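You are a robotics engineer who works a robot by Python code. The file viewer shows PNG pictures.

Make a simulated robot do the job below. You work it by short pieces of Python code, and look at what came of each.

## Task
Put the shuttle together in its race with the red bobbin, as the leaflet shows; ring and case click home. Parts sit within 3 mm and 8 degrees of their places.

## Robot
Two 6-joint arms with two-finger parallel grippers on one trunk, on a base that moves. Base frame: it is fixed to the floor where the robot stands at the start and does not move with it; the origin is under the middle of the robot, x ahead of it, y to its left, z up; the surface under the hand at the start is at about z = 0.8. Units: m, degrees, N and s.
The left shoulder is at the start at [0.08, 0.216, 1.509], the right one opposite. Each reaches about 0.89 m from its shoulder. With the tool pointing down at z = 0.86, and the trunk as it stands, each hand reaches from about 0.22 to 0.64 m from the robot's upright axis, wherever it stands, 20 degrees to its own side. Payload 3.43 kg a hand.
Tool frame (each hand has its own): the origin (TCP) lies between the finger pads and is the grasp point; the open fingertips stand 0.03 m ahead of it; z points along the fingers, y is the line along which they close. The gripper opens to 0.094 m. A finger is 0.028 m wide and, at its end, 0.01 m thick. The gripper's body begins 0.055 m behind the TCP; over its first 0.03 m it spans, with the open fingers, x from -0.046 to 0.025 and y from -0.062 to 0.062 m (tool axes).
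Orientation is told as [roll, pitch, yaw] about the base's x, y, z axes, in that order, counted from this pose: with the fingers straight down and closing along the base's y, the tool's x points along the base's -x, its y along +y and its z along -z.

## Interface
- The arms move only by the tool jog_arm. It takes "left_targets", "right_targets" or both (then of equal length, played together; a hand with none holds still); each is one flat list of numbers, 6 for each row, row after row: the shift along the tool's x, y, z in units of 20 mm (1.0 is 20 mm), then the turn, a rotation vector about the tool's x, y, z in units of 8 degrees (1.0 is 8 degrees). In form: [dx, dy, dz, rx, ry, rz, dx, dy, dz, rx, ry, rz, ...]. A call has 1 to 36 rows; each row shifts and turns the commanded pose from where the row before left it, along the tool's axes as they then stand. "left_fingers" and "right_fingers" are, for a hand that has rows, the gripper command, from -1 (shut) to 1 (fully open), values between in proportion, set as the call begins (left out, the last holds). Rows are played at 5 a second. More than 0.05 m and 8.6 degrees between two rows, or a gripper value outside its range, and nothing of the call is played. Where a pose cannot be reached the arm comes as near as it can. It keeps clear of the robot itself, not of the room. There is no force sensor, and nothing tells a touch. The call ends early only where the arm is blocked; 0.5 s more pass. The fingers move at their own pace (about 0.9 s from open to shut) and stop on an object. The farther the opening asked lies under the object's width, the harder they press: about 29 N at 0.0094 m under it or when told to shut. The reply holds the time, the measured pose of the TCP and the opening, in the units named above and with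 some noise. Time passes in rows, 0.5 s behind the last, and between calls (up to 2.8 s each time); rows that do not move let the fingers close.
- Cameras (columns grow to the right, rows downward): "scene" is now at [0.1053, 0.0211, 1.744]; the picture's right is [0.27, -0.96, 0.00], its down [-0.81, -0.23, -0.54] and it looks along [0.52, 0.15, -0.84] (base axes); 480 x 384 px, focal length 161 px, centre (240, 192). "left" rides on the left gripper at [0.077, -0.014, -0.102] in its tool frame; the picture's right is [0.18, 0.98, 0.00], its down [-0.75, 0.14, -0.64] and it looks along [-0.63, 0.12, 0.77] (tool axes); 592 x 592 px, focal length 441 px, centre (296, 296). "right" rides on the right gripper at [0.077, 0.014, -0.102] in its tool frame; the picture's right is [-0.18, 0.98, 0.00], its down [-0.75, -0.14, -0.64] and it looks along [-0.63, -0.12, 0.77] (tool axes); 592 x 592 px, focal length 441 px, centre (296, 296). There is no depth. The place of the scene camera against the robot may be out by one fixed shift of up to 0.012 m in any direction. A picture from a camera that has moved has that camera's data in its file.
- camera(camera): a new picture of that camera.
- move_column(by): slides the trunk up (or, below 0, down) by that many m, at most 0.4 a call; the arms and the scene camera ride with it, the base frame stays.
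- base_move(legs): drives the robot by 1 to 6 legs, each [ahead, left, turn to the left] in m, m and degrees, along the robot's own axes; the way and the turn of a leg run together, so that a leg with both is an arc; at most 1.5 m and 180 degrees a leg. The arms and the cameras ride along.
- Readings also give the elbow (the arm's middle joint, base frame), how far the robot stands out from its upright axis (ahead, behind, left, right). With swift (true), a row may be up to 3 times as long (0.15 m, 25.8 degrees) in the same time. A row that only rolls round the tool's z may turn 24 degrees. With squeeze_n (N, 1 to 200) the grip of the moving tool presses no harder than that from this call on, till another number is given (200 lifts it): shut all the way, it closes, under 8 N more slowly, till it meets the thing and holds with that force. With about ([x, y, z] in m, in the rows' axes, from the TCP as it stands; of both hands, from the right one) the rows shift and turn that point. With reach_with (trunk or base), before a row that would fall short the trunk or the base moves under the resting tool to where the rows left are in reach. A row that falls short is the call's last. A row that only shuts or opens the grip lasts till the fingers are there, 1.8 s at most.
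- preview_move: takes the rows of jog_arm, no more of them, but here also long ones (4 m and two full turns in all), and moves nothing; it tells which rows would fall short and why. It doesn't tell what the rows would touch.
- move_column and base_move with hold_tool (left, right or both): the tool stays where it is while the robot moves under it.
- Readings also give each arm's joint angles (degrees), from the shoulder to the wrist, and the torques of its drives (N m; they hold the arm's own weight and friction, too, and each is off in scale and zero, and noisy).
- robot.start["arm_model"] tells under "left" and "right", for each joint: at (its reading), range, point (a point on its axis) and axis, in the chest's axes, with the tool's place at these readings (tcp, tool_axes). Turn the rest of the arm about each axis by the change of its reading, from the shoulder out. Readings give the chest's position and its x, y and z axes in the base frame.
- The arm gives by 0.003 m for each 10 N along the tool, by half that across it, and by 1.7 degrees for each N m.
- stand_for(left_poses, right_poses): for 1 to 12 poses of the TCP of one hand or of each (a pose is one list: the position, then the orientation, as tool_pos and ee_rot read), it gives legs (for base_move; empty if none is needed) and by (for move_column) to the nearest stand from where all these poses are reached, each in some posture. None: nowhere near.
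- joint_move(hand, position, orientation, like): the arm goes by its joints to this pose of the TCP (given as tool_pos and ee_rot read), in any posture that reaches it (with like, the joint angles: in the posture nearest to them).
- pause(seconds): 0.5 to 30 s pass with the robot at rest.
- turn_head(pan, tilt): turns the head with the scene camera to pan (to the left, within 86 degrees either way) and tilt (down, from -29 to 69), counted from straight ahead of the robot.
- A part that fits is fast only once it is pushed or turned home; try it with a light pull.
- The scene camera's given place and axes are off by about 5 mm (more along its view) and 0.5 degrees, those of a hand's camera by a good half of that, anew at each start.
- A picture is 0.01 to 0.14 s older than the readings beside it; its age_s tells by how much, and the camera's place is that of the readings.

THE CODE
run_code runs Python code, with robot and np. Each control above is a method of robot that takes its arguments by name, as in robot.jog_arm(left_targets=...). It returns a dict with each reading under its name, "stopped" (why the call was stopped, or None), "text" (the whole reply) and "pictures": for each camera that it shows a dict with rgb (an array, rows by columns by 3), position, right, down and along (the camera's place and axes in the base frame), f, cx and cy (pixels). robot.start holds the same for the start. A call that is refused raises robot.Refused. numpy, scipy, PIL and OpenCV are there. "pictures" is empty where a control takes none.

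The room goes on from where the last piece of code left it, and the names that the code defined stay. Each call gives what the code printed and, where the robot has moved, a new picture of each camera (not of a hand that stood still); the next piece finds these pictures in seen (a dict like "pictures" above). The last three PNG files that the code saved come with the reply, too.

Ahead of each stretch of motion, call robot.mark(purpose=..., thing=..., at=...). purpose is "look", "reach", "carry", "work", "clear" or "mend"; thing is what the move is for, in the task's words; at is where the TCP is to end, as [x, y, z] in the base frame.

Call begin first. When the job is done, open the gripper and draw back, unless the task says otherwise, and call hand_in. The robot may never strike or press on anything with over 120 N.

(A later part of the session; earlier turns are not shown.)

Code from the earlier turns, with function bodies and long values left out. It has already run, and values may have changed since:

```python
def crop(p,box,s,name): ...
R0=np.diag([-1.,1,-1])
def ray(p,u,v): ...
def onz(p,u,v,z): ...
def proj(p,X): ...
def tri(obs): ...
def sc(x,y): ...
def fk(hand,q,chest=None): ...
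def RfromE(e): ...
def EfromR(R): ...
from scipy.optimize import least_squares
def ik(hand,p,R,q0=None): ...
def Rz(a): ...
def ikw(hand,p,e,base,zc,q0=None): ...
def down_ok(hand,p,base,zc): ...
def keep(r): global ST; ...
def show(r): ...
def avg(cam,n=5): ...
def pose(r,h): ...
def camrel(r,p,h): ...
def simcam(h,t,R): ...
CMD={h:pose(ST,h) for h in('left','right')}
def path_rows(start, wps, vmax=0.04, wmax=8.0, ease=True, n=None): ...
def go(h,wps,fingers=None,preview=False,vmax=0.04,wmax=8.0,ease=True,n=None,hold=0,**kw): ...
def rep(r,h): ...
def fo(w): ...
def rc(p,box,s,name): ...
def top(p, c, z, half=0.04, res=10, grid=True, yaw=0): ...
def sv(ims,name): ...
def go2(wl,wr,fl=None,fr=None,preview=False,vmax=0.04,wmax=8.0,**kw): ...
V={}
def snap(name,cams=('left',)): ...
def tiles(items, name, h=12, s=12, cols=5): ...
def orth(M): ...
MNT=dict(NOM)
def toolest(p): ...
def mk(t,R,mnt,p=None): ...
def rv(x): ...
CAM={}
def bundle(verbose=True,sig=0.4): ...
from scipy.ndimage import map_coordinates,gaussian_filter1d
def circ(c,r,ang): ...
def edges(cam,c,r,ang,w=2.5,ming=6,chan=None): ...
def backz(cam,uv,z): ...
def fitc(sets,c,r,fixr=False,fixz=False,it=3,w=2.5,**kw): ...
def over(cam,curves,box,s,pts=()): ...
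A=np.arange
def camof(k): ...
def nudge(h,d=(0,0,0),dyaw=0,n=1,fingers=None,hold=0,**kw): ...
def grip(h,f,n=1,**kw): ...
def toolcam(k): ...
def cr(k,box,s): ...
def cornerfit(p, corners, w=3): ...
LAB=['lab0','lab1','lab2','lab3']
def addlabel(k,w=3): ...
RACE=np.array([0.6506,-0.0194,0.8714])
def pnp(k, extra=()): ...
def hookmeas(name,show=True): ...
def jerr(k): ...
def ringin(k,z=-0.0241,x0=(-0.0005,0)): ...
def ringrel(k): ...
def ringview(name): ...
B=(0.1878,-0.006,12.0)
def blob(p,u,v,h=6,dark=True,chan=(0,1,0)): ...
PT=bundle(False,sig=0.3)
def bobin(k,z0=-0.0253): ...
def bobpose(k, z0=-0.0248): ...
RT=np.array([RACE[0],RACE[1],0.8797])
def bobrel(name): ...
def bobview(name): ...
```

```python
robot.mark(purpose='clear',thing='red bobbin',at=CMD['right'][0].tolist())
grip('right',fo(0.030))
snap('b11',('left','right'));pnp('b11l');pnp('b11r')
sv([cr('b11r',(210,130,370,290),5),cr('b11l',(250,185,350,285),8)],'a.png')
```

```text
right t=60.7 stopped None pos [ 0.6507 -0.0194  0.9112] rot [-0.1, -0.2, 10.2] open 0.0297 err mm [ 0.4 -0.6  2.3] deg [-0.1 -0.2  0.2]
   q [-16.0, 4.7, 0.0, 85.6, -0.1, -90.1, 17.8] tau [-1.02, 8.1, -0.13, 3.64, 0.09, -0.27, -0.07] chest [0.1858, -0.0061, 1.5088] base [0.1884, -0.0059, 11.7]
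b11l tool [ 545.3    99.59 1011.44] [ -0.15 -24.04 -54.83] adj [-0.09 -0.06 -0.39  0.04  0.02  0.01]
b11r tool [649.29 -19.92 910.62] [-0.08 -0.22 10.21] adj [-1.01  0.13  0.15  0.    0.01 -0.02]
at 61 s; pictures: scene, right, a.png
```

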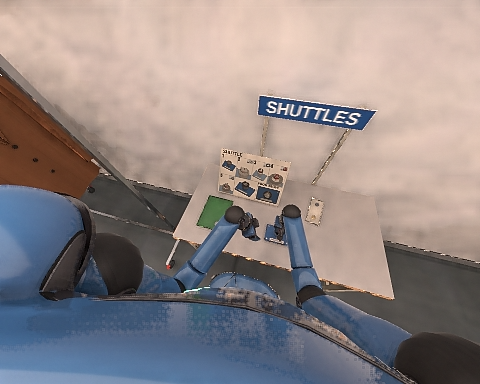

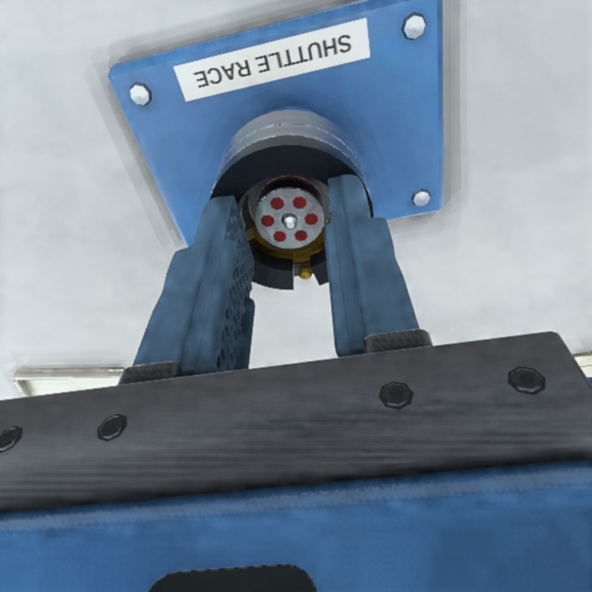

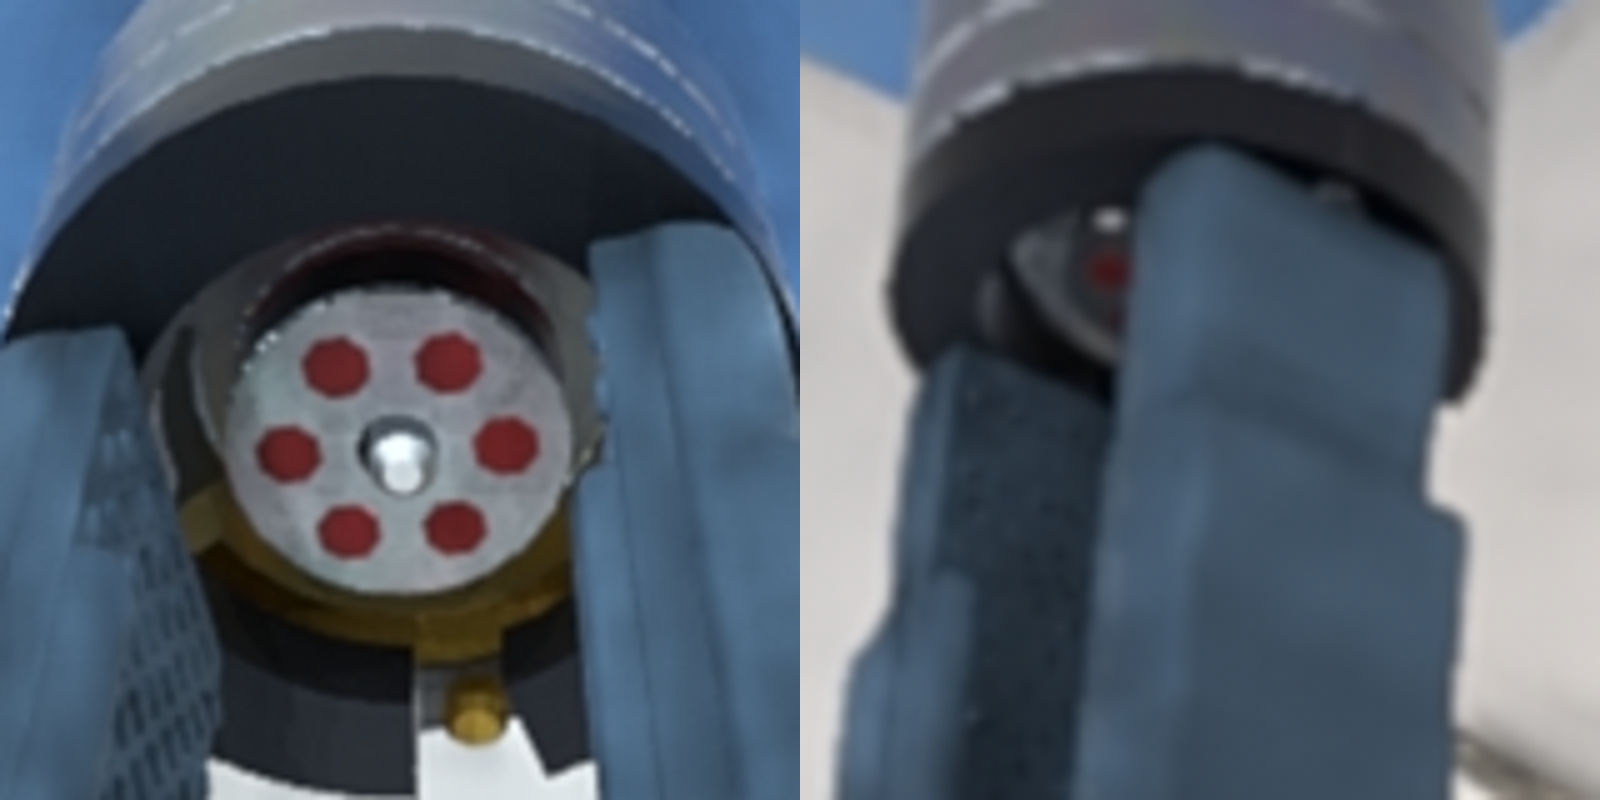

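```python
c=CAM['b11r']
Dq=np.array([blob(V['b11r'],210+u/5,130+v/5,9) for u,v in((336,368),(449,363),(505,445),(456,528),(349,531),(288,454))])
for z in(0.873,0.874,0.875,0.876):
    X=backz(c,Dq,z);print(z,(X.mean(0)*1e3).round(2),np.linalg.norm((X-X.mean(0))[:,:2],axis=1).mean()*1e3)
lat=np.array([PT[n] for n in('la','lb','lc','ld')]);print(lat.mean(0),PT['fing'])
k0=np.array([0.5438,0.3306,0.8205])
kc,kr=fitc([(CAM['h1l'],np.r_[A(-250,-190,3),A(-170,-110,3),A(30,100,3)]),(CAM['h2l'],np.r_[A(-250,-190,3),A(-170,-110,3),A(30,100,3)]),(CAM['L0'],np.r_[A(-75,-20,3),A(20,100,3)])],k0,0.015,w=4,chan=[1,0,1])
sv([over(CAM[k],[(circ(kc,kr,A(0,360,6.)),'red'),(circ(kc-[0,0,.0165],kr,A(0,360,6.)),'yellow'),(lat,'blue'),(lat*[1,1,0]+[0,0,kc[2]],'lime')],bx,s) for k,bx,s in(('h1l',(410,50,520,170),7),('h2l',(455,105,585,245),6))],'a.png')
sv([top(CAM['h2l'],kc,kc[2],0.028,13),top(CAM['h2l'],kc,0.8286,0.028,13)],'b.png')
```

```text
0.873 [652.31 -19.77 873.  ] 7.9152455406999795
0.874 [651.73 -19.74 874.  ] 7.8586696925629935
0.875 [651.14 -19.72 875.  ] 7.802093844426054
0.876 [650.55 -19.7  876.  ] 7.745517996289082
[0.5436 0.3306 0.8283] [0.5431 0.3061 0.8188]
c [543.81 330.52 818.21] r 14.77 rms 0.22 [62, 57, 46]
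at 61 s; pictures: a.png, b.png
```

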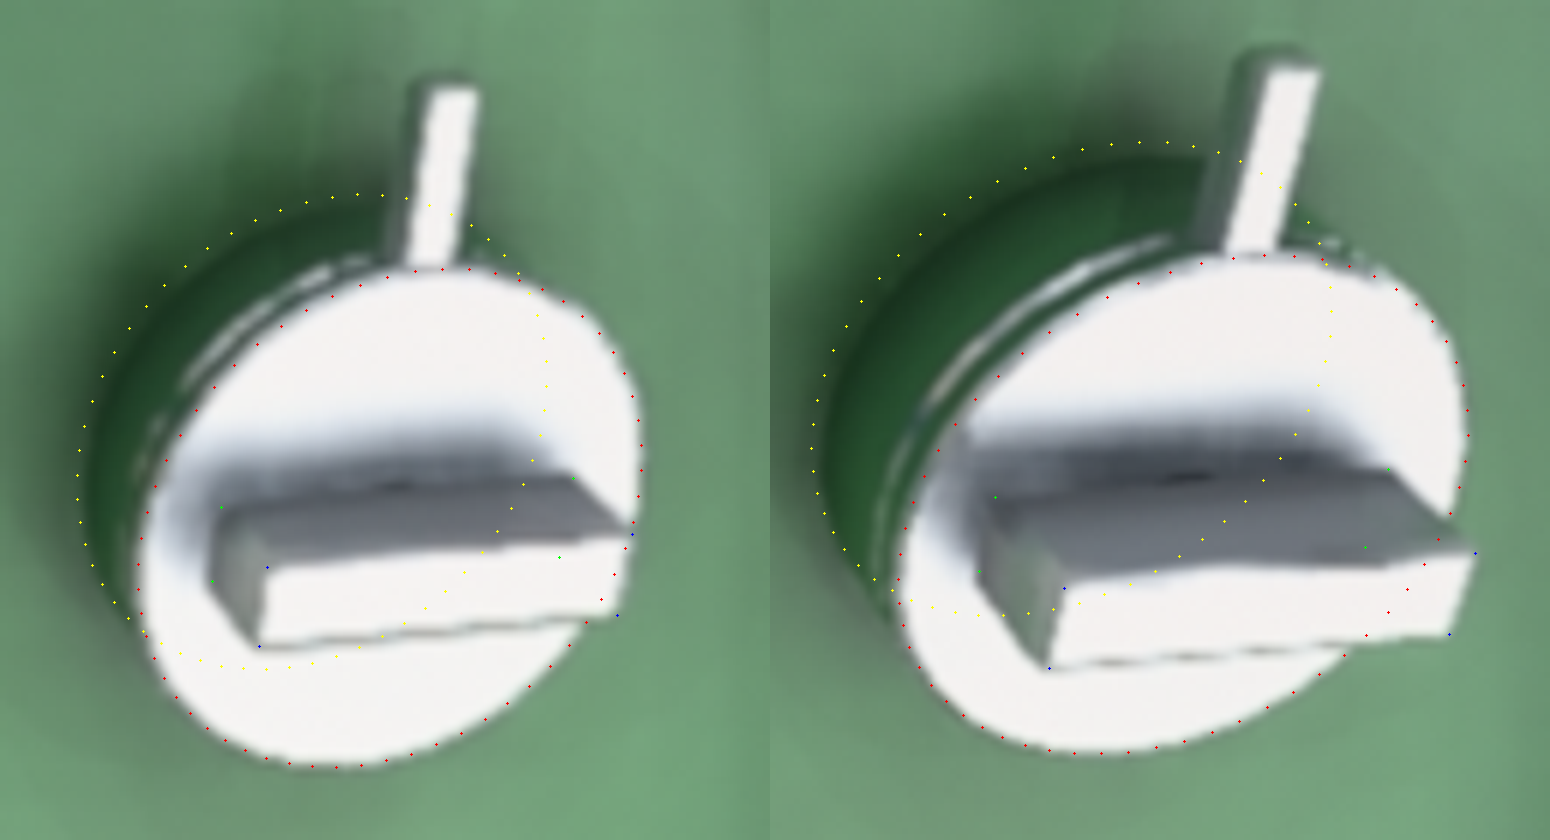

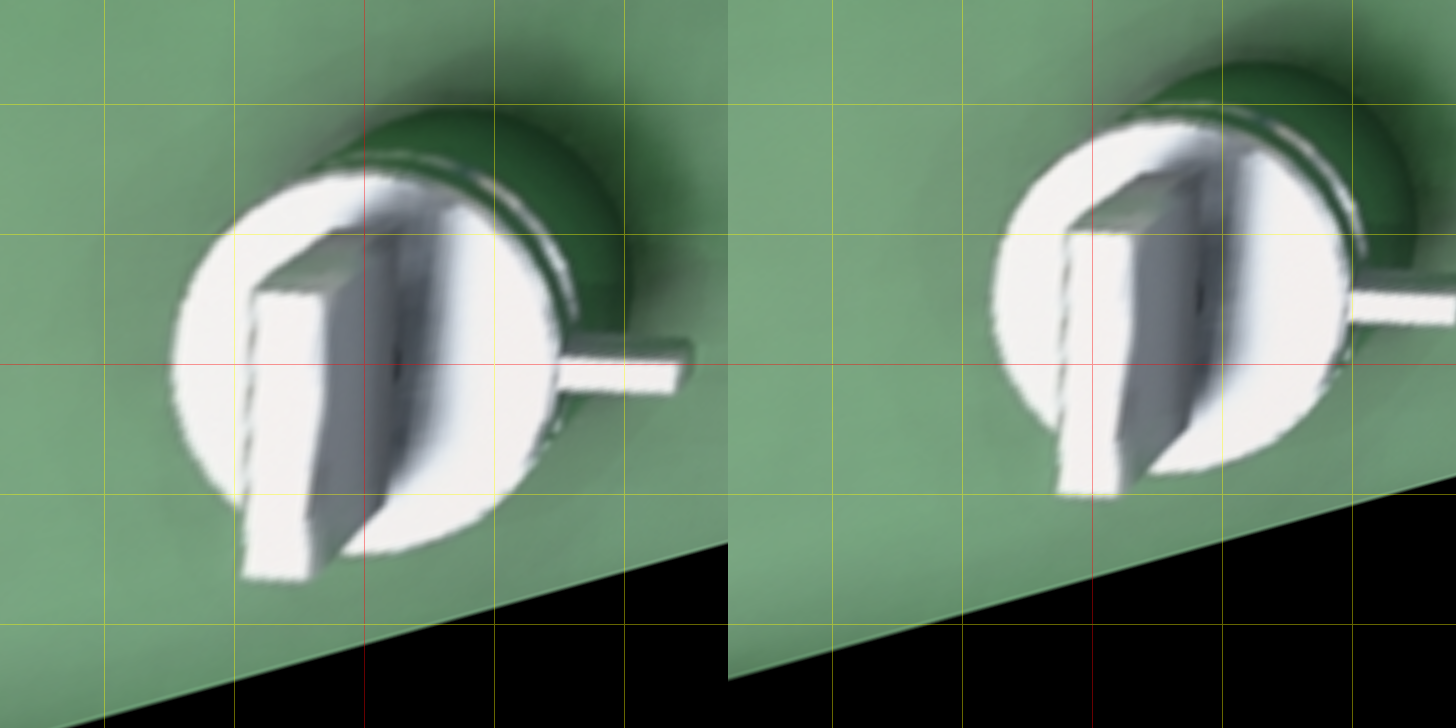

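```python
CASE=kc.copy()
pr_=CMD['right'][0]
WR=[(pr_+[0,0,0.03],[0,0,10]),([0.61,-0.08,0.965],[0,-10,30]),([0.545,-0.14,0.985],[0,-27,58])]
c=simcam('right',np.array(WR[-1][0]),RfromE(WR[-1][1]));print(proj(c,RT),np.linalg.norm(c['position']-RT),ikw('right',*WR[-1],B,1.5085))
G=np.array([CASE[0],CASE[1],0.8505])
WL=[([0.5438,0.29,0.93],[0,-5,-10]),(G+[0,0,0.035],[0,0,-2.4])]
for w in WL+[(G,[0,0,-2.4]),([0.60,0.15,0.935],[0,0,50]),([0.6506,-0.0194,0.94],[0,0,102])]:print(ikw('left',*w,B,1.5085))
go2(WL,WR,preview=True)
```

```text
[286.6689 241.956 ] 0.31947707348023496 (array([ 17.7029, -27.3622,   0.    , 123.6265,  24.1526, -84.1078, -63.6221]), np.float64(1.9354043969470468e-11))
(array([  1.2199,  -6.7916,   0.    , 101.5835,   1.9776, -90.2112, -23.1332]), np.float64(1.735687955780066e-09))
(array([  6.6761,  -1.7847,   0.    ,  88.5376,   0.0071, -86.7695, -21.0763]), np.float64(7.062672989759597e-14))
(array([  6.6758,  -0.467 ,   0.    ,  80.6466,   0.0074, -80.1963, -21.0768]), np.float64(4.429815692514676e-13))
(array([-22.6893,   4.6214,   0.    ,  90.1344,   0.0123, -94.7688,  60.6904]), np.float64(2.9030372720146388e-15))
(array([-41.2896,  23.0615,   0.    ,  65.5228,   0.0146, -88.5938, 131.2894]), np.float64(3.6658888162294997e-10))
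9 every row is in reach
at 61 s; pictures: scene
```

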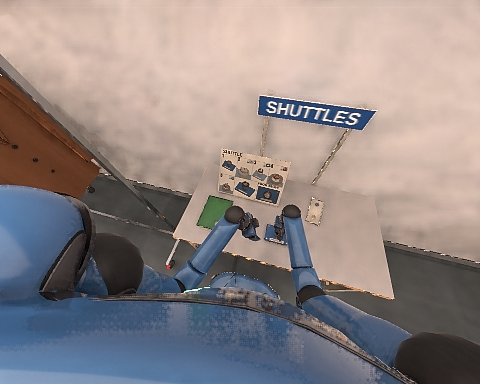

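```python
G=np.array([CASE[0],CASE[1],0.8513])
cv=lambda w:[(np.array(p),RfromE(e)) for p,e in w]
a1,e1=path_rows(CMD['left'],cv(WL),0.04,8);a2,e2=path_rows(e1,cv([(G,[0,0,-2.4])]),0.012,8)
a=np.vstack([a1,a2]);b_,eb=path_rows(CMD['right'],cv(WR),0.04,8,n=len(a));print(len(a),b_[:2].round(2))
robot.mark(purpose='reach',thing='case',at=G.tolist())
r=keep(robot.jog_arm(left_targets=a.ravel().tolist(),right_targets=b_.ravel().tolist(),left_fingers=fo(0.022),right_fingers=fo(0.074)))
CMD['left']=e2;CMD['right']=eb;rep(r,'left');rep(r,'right')
snap('c1',('left','right'));c=camof('c1l');pnp('c1r')
sv(over(c,[(circ(kc,kr,A(0,360,6.)),'red'),(lat,'blue')],(215,150,385,300),6),'a.png');crop(V['c1r'],(235,195,345,295),9,'b.png')
```

```text
13 [[ 0.    0.   -0.64  0.    0.    0.  ]
 [ 0.18 -0.19 -0.96 -0.02 -0.09 -0.18]]
left t=63.9 stopped None pos [0.5465 0.3308 0.8522] rot [-0.2, 0.0, -2.6] open 0.0222 err mm [2.7 0.3 0.9] deg [-0.2  0.  -0.2]
   q [6.6, -0.1, 0.0, 80.6, 0.2, -80.5, -21.2] tau [0.46, 8.85, -0.38, 8.96, 0.0, -0.05, -0.07] chest [0.186, -0.0062, 1.5088] base [0.1885, -0.006, 11.7]
right t=63.9 stopped None pos [ 0.5439 -0.1382  0.9852] rot [0.2, -27.0, 58.0] open 0.0737 err mm [-1.1  1.8  0.2] deg [0.1 0.2 0.1]
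   q [17.6, -27.2, 0.0, 123.7, 24.2, -84.5, -63.5] tau [-0.27, 0.52, -0.27, 4.82, 0.61, 0.23, -0.11] chest [0.186, -0.0062, 1.5088] base [0.1885, -0.006, 11.7]
c1l tool [0.5455 0.3299 0.8519] [-0.18 -0.02 -2.62]
c1r tool [ 544.19 -138.41  985.85] [  0.27 -27.01  57.93] adj [-0.02  0.25 -0.01  0.02  0.01 -0.05]
at 64 s; pictures: scene, right, left, a.png, b.png
```

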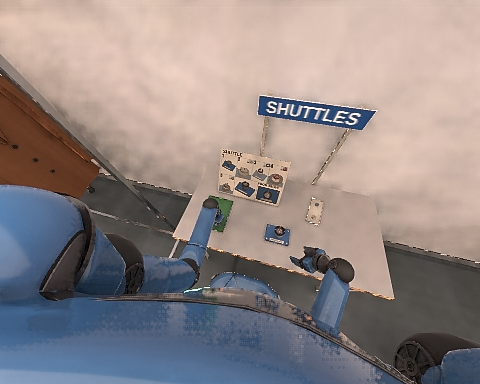

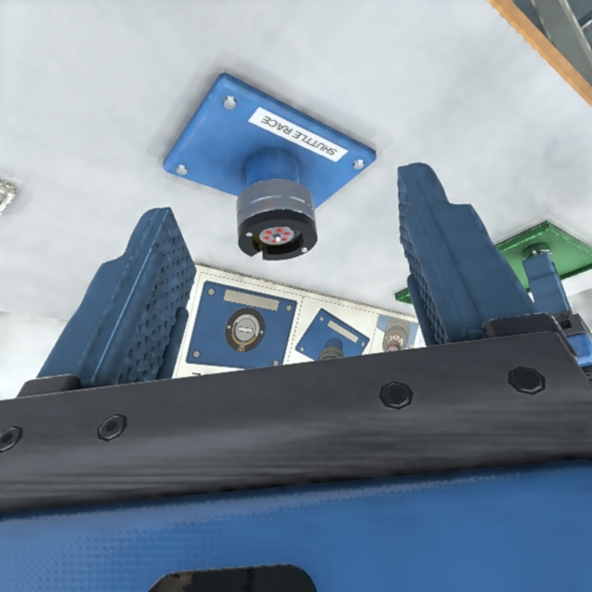

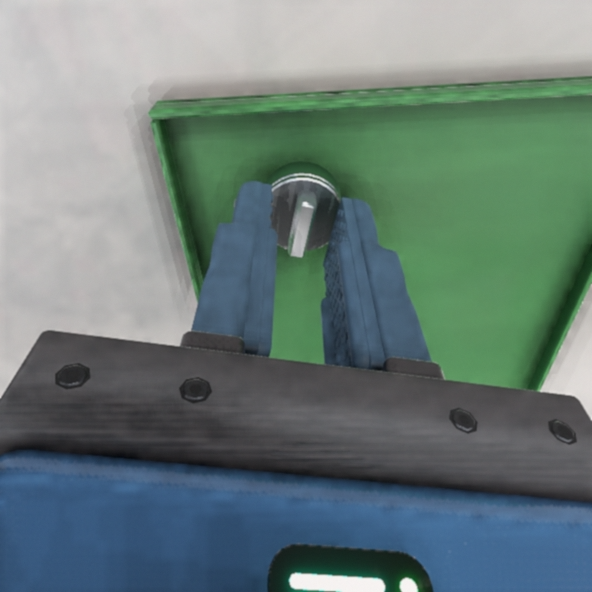

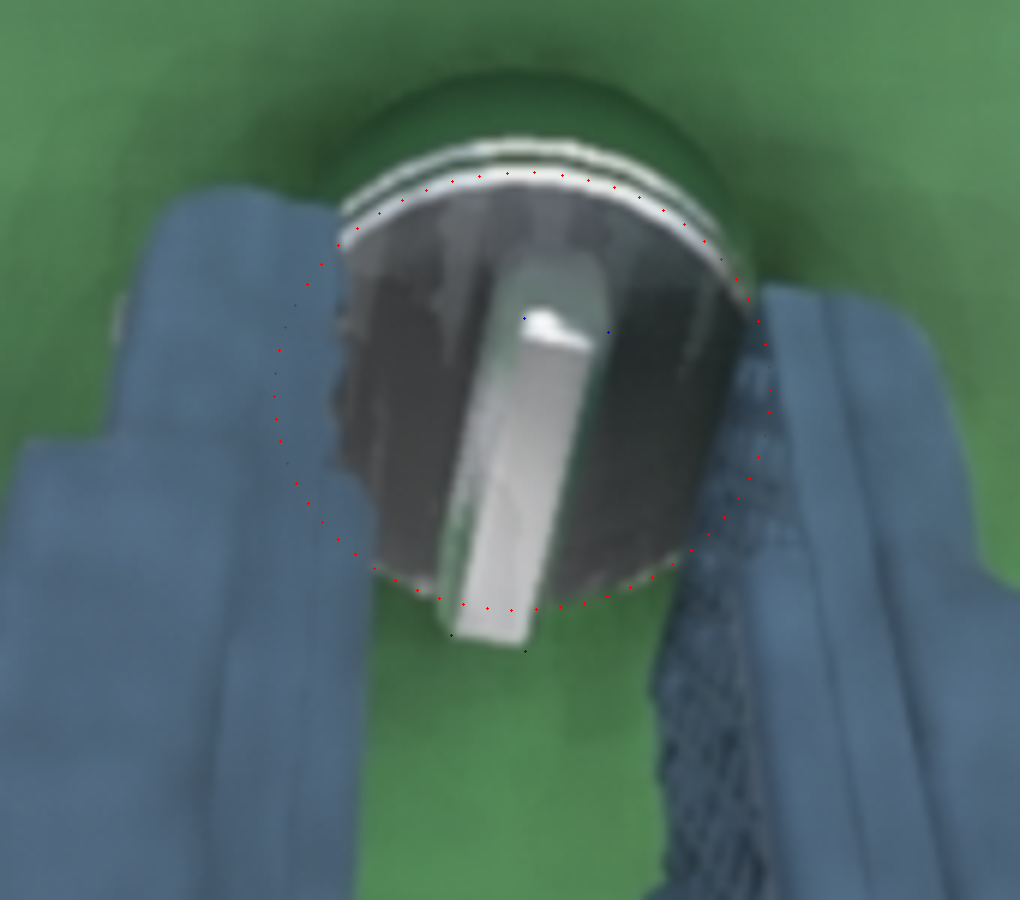

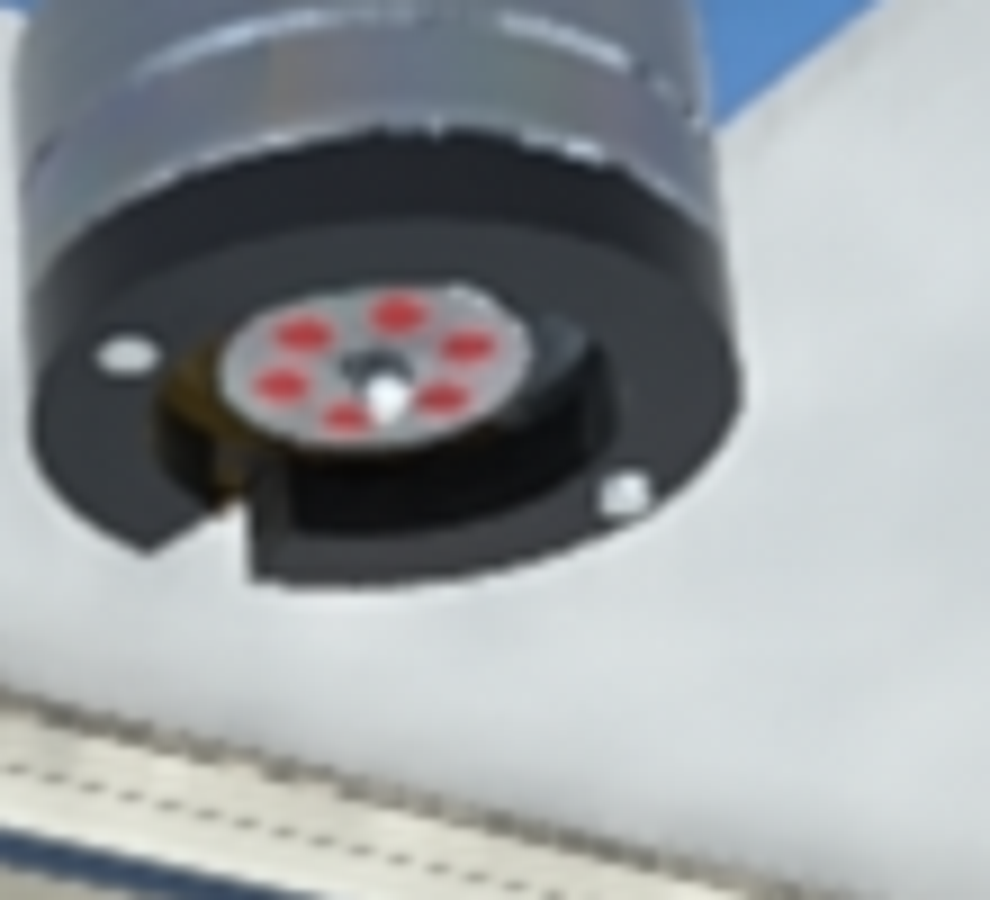

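```python
fitc([(toolcam('c1l'),np.r_[A(-45,-18,2),A(12,42,2)])],[-0.0018,0.0003,-0.0337],0.0148,fixr=True,fixz=True)
nudge('left',(-1.0,0.3,-1.8),n=1)
snap('c2');camof('c2l')
grip('left',-1,squeeze_n=20)
snap('c3');camof('c3l')
robot.mark(purpose='carry',thing='case',at=[RACE[0],RACE[1],0.911])
nudge('left',(0,0,6),n=2)
snap('c4');camof('c4l')
sv([cr(k,(245,150,365,275),4.5) for k in('c2l','c3l','c4l')],'a.png')
```

```text
c [ -1.93  -0.04 -33.7 ] r 14.80 rms 0.28 [16]
left t=64.3 stopped None pos [0.5444 0.331  0.8493] rot [-0.2, 0.0, -2.6] open 0.0222 err mm [ 1.6  0.2 -0.2] deg [-0.2  0.  -0.2]
   q [6.7, -0.2, 0.0, 80.2, 0.2, -80.1, -21.3] tau [0.88, 9.47, -0.41, 8.77, 0.08, 0.01, -0.12] chest [0.1859, -0.006, 1.5088] base [0.1884, -0.006, 11.7]
c2l tool [0.5437 0.3305 0.85  ] [-0.2   0.01 -2.61]
left t=65.6 stopped None pos [0.5446 0.331  0.8498] rot [-0.2, 0.1, -2.6] open 0.0052 err mm [1.8 0.2 0.3] deg [-0.2  0.1 -0.2]
   q [6.7, -0.2, 0.0, 80.2, 0.2, -80.2, -21.3] tau [0.15, 9.91, -0.19, 8.29, -0.01, -0.02, -0.03] chest [0.1858, -0.0061, 1.5088] base [0.1884, -0.006, 11.7]
c3l tool [0.5438 0.3305 0.8505] [-0.2   0.08 -2.61]
left t=66.5 stopped None pos [0.5432 0.3309 0.8559] rot [-0.2, 0.1, -2.6] open 0.0053 err mm [0.4 0.1 0.4] deg [-0.2  0.1 -0.2]
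   q [6.7, -0.5, 0.0, 81.6, 0.1, -81.3, -21.3] tau [0.46, 9.92, -0.42, 8.56, 0.0, 0.02, -0.09] chest [0.1858, -0.0061, 1.5088] base [0.1884, -0.006, 11.7]
c4l tool [0.5426 0.3307 0.8558] [-0.16  0.1  -2.66]
at 67 s; pictures: scene, left, a.png
```

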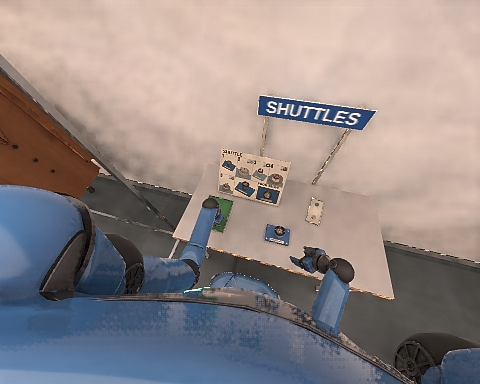

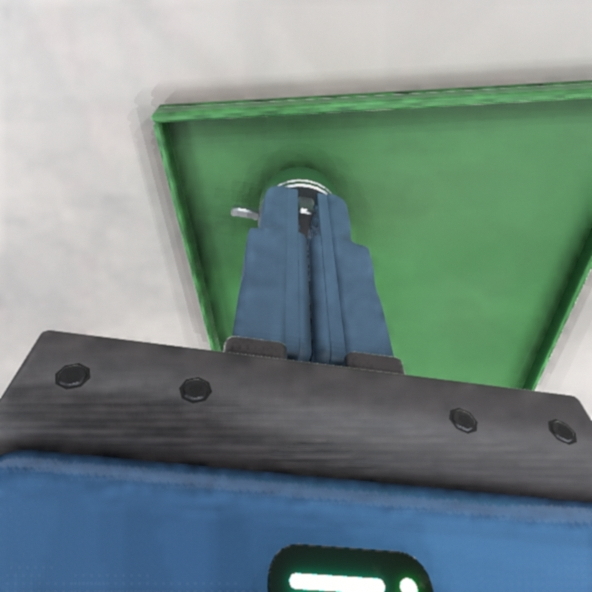

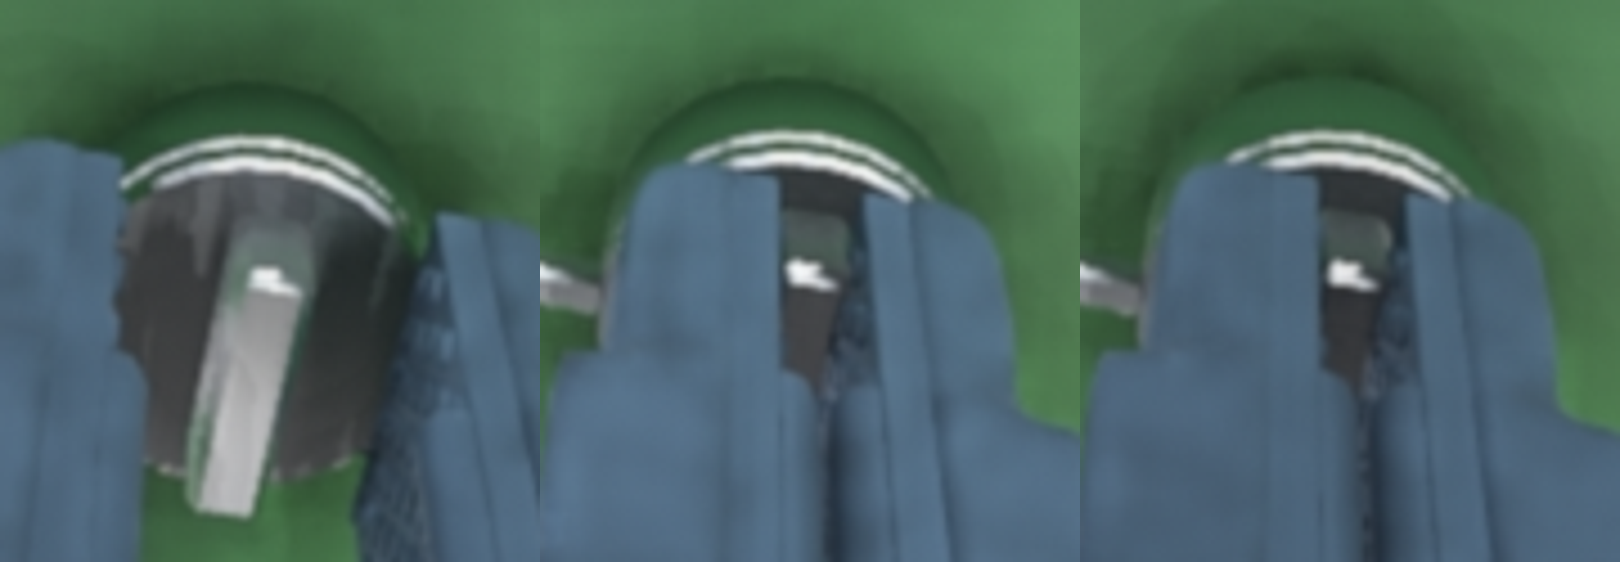

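```python
psi=102.1
T=np.r_[RT[:2]-(Rz(psi)@np.array([-0.0003,0,0]))[:2]-[0.0007,0],0.9315]
p0=CMD['left'][0]
W=[(p0+[0,0,0.015],[0,0,-2]),(p0+[0.006,-0.02,0.045],[0,0,5]),([0.60,0.15,0.945],[0,0,55]),([T[0]-0.008,T[1]+0.028,0.952],[0,0,96]),([T[0],T[1],0.944],[0,0,psi]),(T,[0,0,psi])]
go('left',W,preview=True,vmax=0.026)
r=go('left',W,vmax=0.026)
snap('c5',('left','right'));camof('c5l');pnp('c5r')
sv([cr('c5l',(210,110,390,290),4.5),cr('c5r',(235,200,343,308),7.5)],'a.png')
```

```text
18 every row is in reach
left t=70.6 stopped None pos [ 0.6509 -0.0197  0.9319] rot [-0.1, 0.0, 102.0] open 0.0053 err mm [ 1.1 -0.6  0.4] deg [ 0.  -0.1 -0.1]
   q [-41.3, 23.5, 0.0, 63.2, 0.0, -86.6, 131.3] tau [0.71, 17.12, -0.47, 9.31, 0.13, -0.05, -0.14] chest [0.1858, -0.0057, 1.5088] base [0.1884, -0.006, 11.7]
c5l tool [ 0.6509 -0.0193  0.9319] [ -0.04  -0.   101.99]
c5r tool [ 544.2  -138.41  985.92] [  0.25 -26.97  57.92] adj [ 0.01 -0.01 -0.06  0.01  0.01 -0.03]
at 71 s; pictures: scene, left, a.png
```

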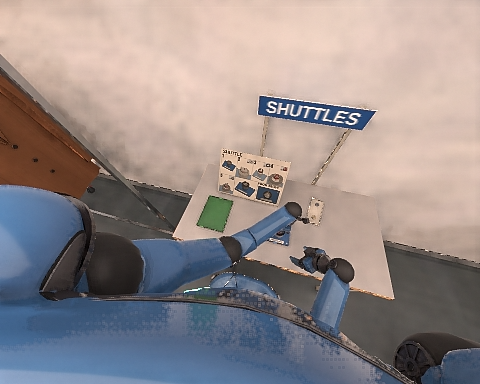

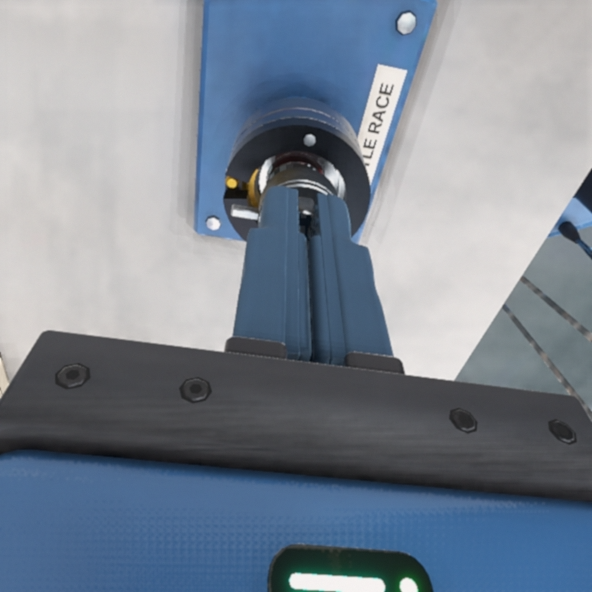

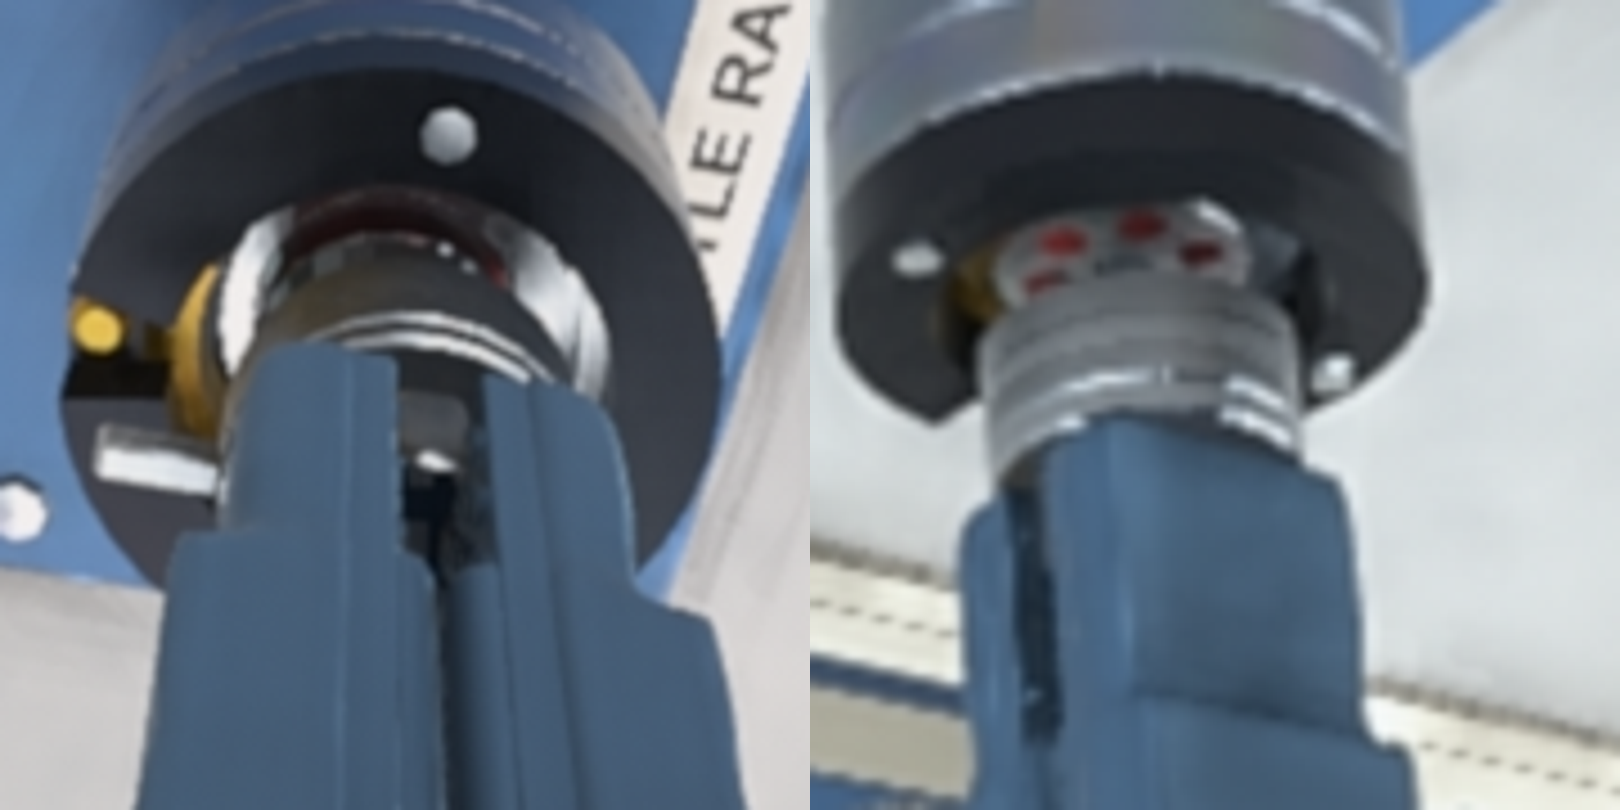

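```python
def lineedges(cam,Xa,Xb,w=2.5,n=16):
    a,b=proj(cam,Xa),proj(cam,Xb);d=(b-a)/np.linalg.norm(b-a);nn=np.array([d[1],-d[0]]);s=np.arange(-w-1,w+1.01,.1)
    Q=(a+np.outer(np.linspace(0,1,n),b-a))[:,None]+nn*s[None,:,None]
    I=map_coordinates(cam['rgb'].astype(float).mean(-1),[Q[...,1]-.5,Q[...,0]-.5],order=3);g=np.abs(gaussian_filter1d(I,5,axis=1,order=1));g[:,:10]=0;g[:,-10:]=0
    return Q[np.arange(n),g.argmax(1)]
def pnp2(k):
    p=V[k];t,R,_=toolest(p);m=MNT[p['hand']];cam=lambda x: mk(t+x[:3]*1e-3,rv(np.radians(x[3:]))@R,m,p);x=np.zeros(6)
    l0,l1,l2,l3=[PT[n] for n in LAB];mix=lambda a,b,f:a+f*(b-a)
    segs=[(mix(l0,l1,.15),mix(l0,l1,.85),l0,l1),(mix(l1,l2,.04),mix(l1,l2,.4),l1,l2),(mix(l0,l3,.04),mix(l0,l3,.65),l0,l3)]
    for it in range(3):
        c=cam(x);w=3.5 if it==0 else 1.5
        E=[lineedges(c,a,b,w) for a,b,_,_ in segs]
        ei=edges(c,RT,0.0194,A(215,345,3),w=w);eo=edges(c,RT,0.0286,np.r_[A(25,55,3),A(150,185,3)],w=w)
        sc_=[blob(p,*proj(c,PT[n]),11 if n=='s4' else 15,False,(1,0,0)) for n in('s1','s4')]
        def f(x):
            c=cam(x);r=[x/[.7,.7,.5,.06,.06,.08]]
            for e,(_,_,a,b) in zip(E,segs):
                pa,pb=proj(c,a),proj(c,b);d=(pb-pa)/np.linalg.norm(pb-pa);r.append(((e-pa)@np.array([d[1],-d[0]]))/.8)
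            r.append((np.linalg.norm(backz(c,ei,RT[2])[:,:2]-RT[:2],axis=1)-0.0193)/.0003)
            r.append((np.linalg.norm(backz(c,eo,RT[2])[:,:2]-RT[:2],axis=1)-0.0286)/.0005)
            r+=[(proj(c,PT[n])-q)/.5 for n,q in zip(('s1','s4'),sc_)]
            return np.concatenate(r)
        s=least_squares(f,x,loss='soft_l1');x=s.x
    c=cam(x);CAM[k]=c;print(k,'tool',(c['t']*1e3).round(2),EfromR(c['R']).round(2),'adj',x.round(2),'rms',np.sqrt(np.mean(s.fun**2)).round(2));return c
cl=pnp2('c5l');crr=CAM['c5r']
# bobbin's centre from the side view and from above
Dq=np.array([blob(V['c1r'],235+u/9,195+v/9,4) for u,v in((303,335),(398,315),(466,347),(441,399),(282,385))])
X=backz(CAM['c1r'],Dq,0.875);print('bobbin side view',((X[0]+X[3])/2*1e3).round(2),((X[2]+X[4])/2*1e3).round(2))
BT=np.array([0.6509,-0.0196,0.8749])
KT=np.array([-0.0003,0,-0.0322]);KH=0.0145
def caserel(name):
    cl,crr=CAM[name+'l'],CAM[name+'r'];Xt=cl['t']+cl['R']@R0@KT;Xb=cl['t']+cl['R']@R0@(KT-[0,0,KH])
    print('case foot - bobbin top',((Xb-BT)*1e3).round(2),'case top z',Xt[2],'yaw err',EfromR(cl['R'])[2]-102.05)
    sv([over(c,[(circ(Xt,.0148,A(0,360,8.)),'lime'),(circ(Xb,.0148,A(0,360,8.)),'yellow'),(circ(RT,.0193,A(0,360,6.)),'cyan'),(circ(BT,.01245,A(0,360,8.)),'red')],bx,s) for c,bx,s in((cl,(220,125,382,287),5),(crr,(235,200,325,290),9))],'a.png')
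caserel('c5')
```

```text
c5l tool [650.09 -20.05 931.2 ] [ -0.01   0.25 102.02] adj [-0.8  -0.77 -0.74 -0.25 -0.02  0.03] rms 0.65
bobbin side view [650.64 -20.56 875.  ] [650.44 -20.98 875.  ]
case foot - bobbin top [-0.69 -0.94  9.61] case top z 0.8990050556942522 yaw err -0.033823751187611606
at 71 s; pictures: a.png
```

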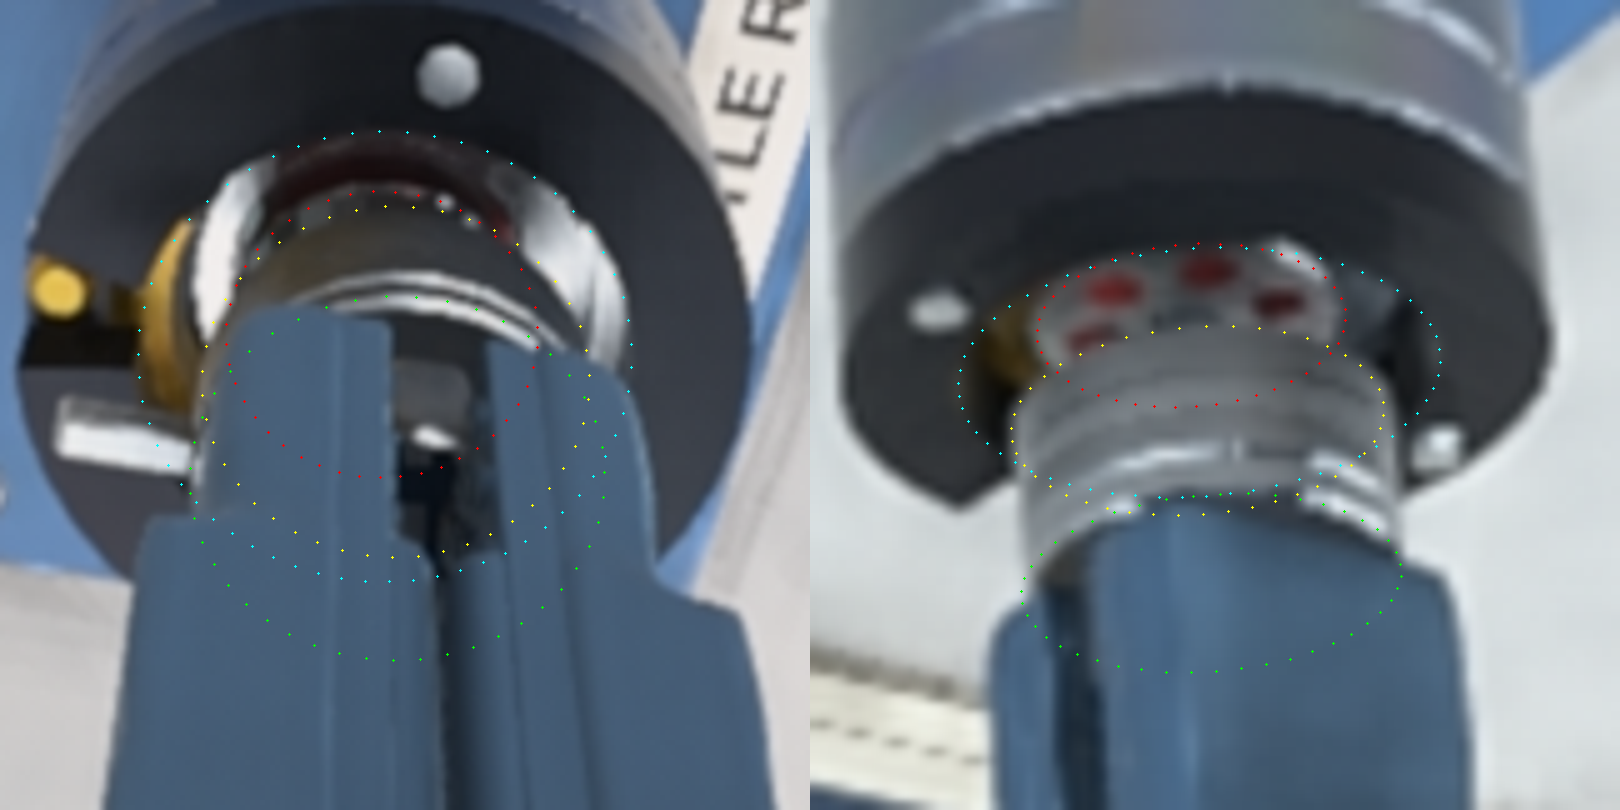

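```python
BT=np.array([0.65095,-0.0197,0.8746])
def caseview(name):
    snap(name,('left','right'));pnp2(name+'l');pnp(name+'r');caserel(name)
nudge('left',(0.6,0.7,-8.3),n=3)
caseview('c6')
```

```text
left t=71.6 stopped None pos [ 0.6516 -0.0185  0.9233] rot [-0.1, 0.0, 102.0] open 0.0053 err mm [ 1.2 -0.1  0.1] deg [ 0.  -0.1 -0.1]
   q [-41.1, 23.7, 0.0, 61.5, 0.0, -85.1, 131.1] tau [0.94, 17.11, -0.25, 9.21, 0.11, -0.05, -0.12] chest [0.186, -0.0063, 1.5088] base [0.1884, -0.006, 11.7]
c6l tool [650.38 -18.88 923.51] [ -0.01   0.31 102.01] adj [-0.08 -0.02  0.03 -0.28 -0.02  0.04] rms 0.6
c6r tool [ 544.39 -138.72  985.85] [  0.31 -26.98  57.91] adj [ 0.14 -0.   -0.03  0.01  0.   -0.03]
case foot - bobbin top [-0.45  0.28  2.21] case top z 0.8913120056511982 yaw err -0.04446992081501833
at 72 s; pictures: scene, left, a.png
```

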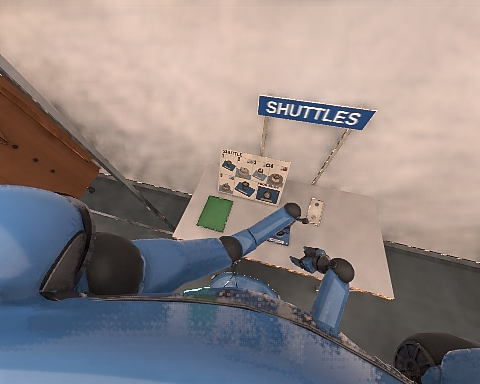

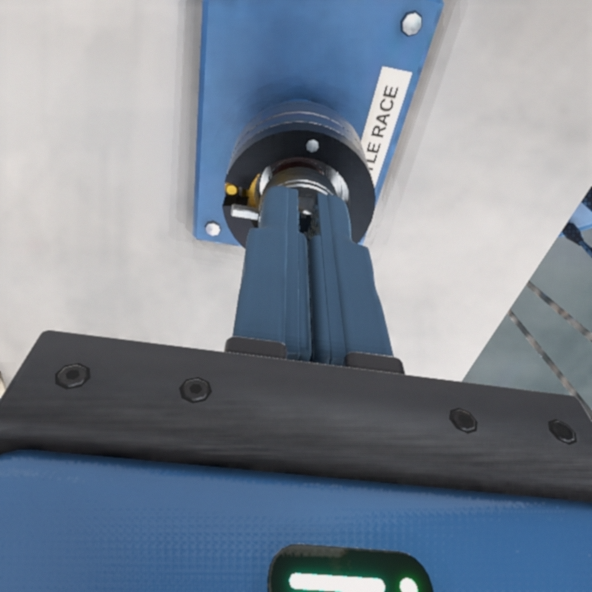

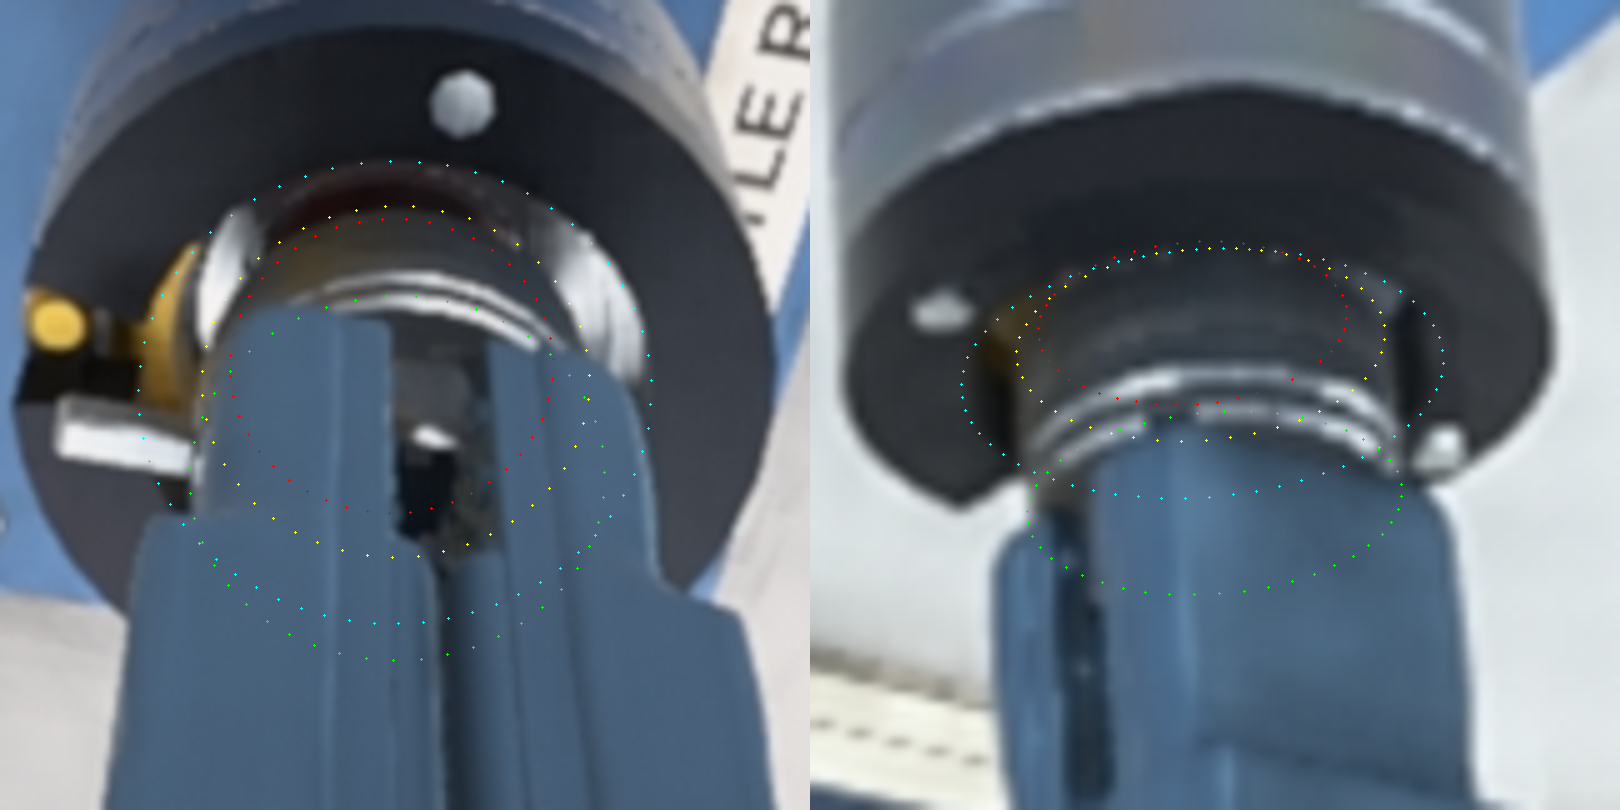

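```python
nudge('left',(0.25,-0.25,-4.6),n=3)
caseview('c7')
```

```text
left t=72.6 stopped None pos [ 0.6513 -0.0175  0.9186] rot [-0.1, 0.0, 102.0] open 0.0053 err mm [0.6 1.2 0. ] deg [ 0.  -0.1 -0.1]
   q [-41.1, 24.0, 0.0, 60.2, 0.0, -84.1, 131.1] tau [0.38, 18.21, -0.27, 8.77, -0.02, 0.07, -0.1] chest [0.186, -0.0061, 1.5088] base [0.1884, -0.006, 11.7]
c7l tool [650.64 -18.67 918.88] [ -0.04   0.36 102.03] adj [-0.64 -0.61  0.14 -0.37 -0.03  0.04] rms 0.72
c7r tool [ 544.4  -138.66  985.87] [  0.31 -26.98  57.93] adj [ 0.15 -0.09 -0.01  0.   -0.   -0.02]
case foot - bobbin top [-0.16  0.45 -2.42] case top z 0.8866842381822577 yaw err -0.020823891836244002
at 73 s; pictures: scene, left, a.png
```

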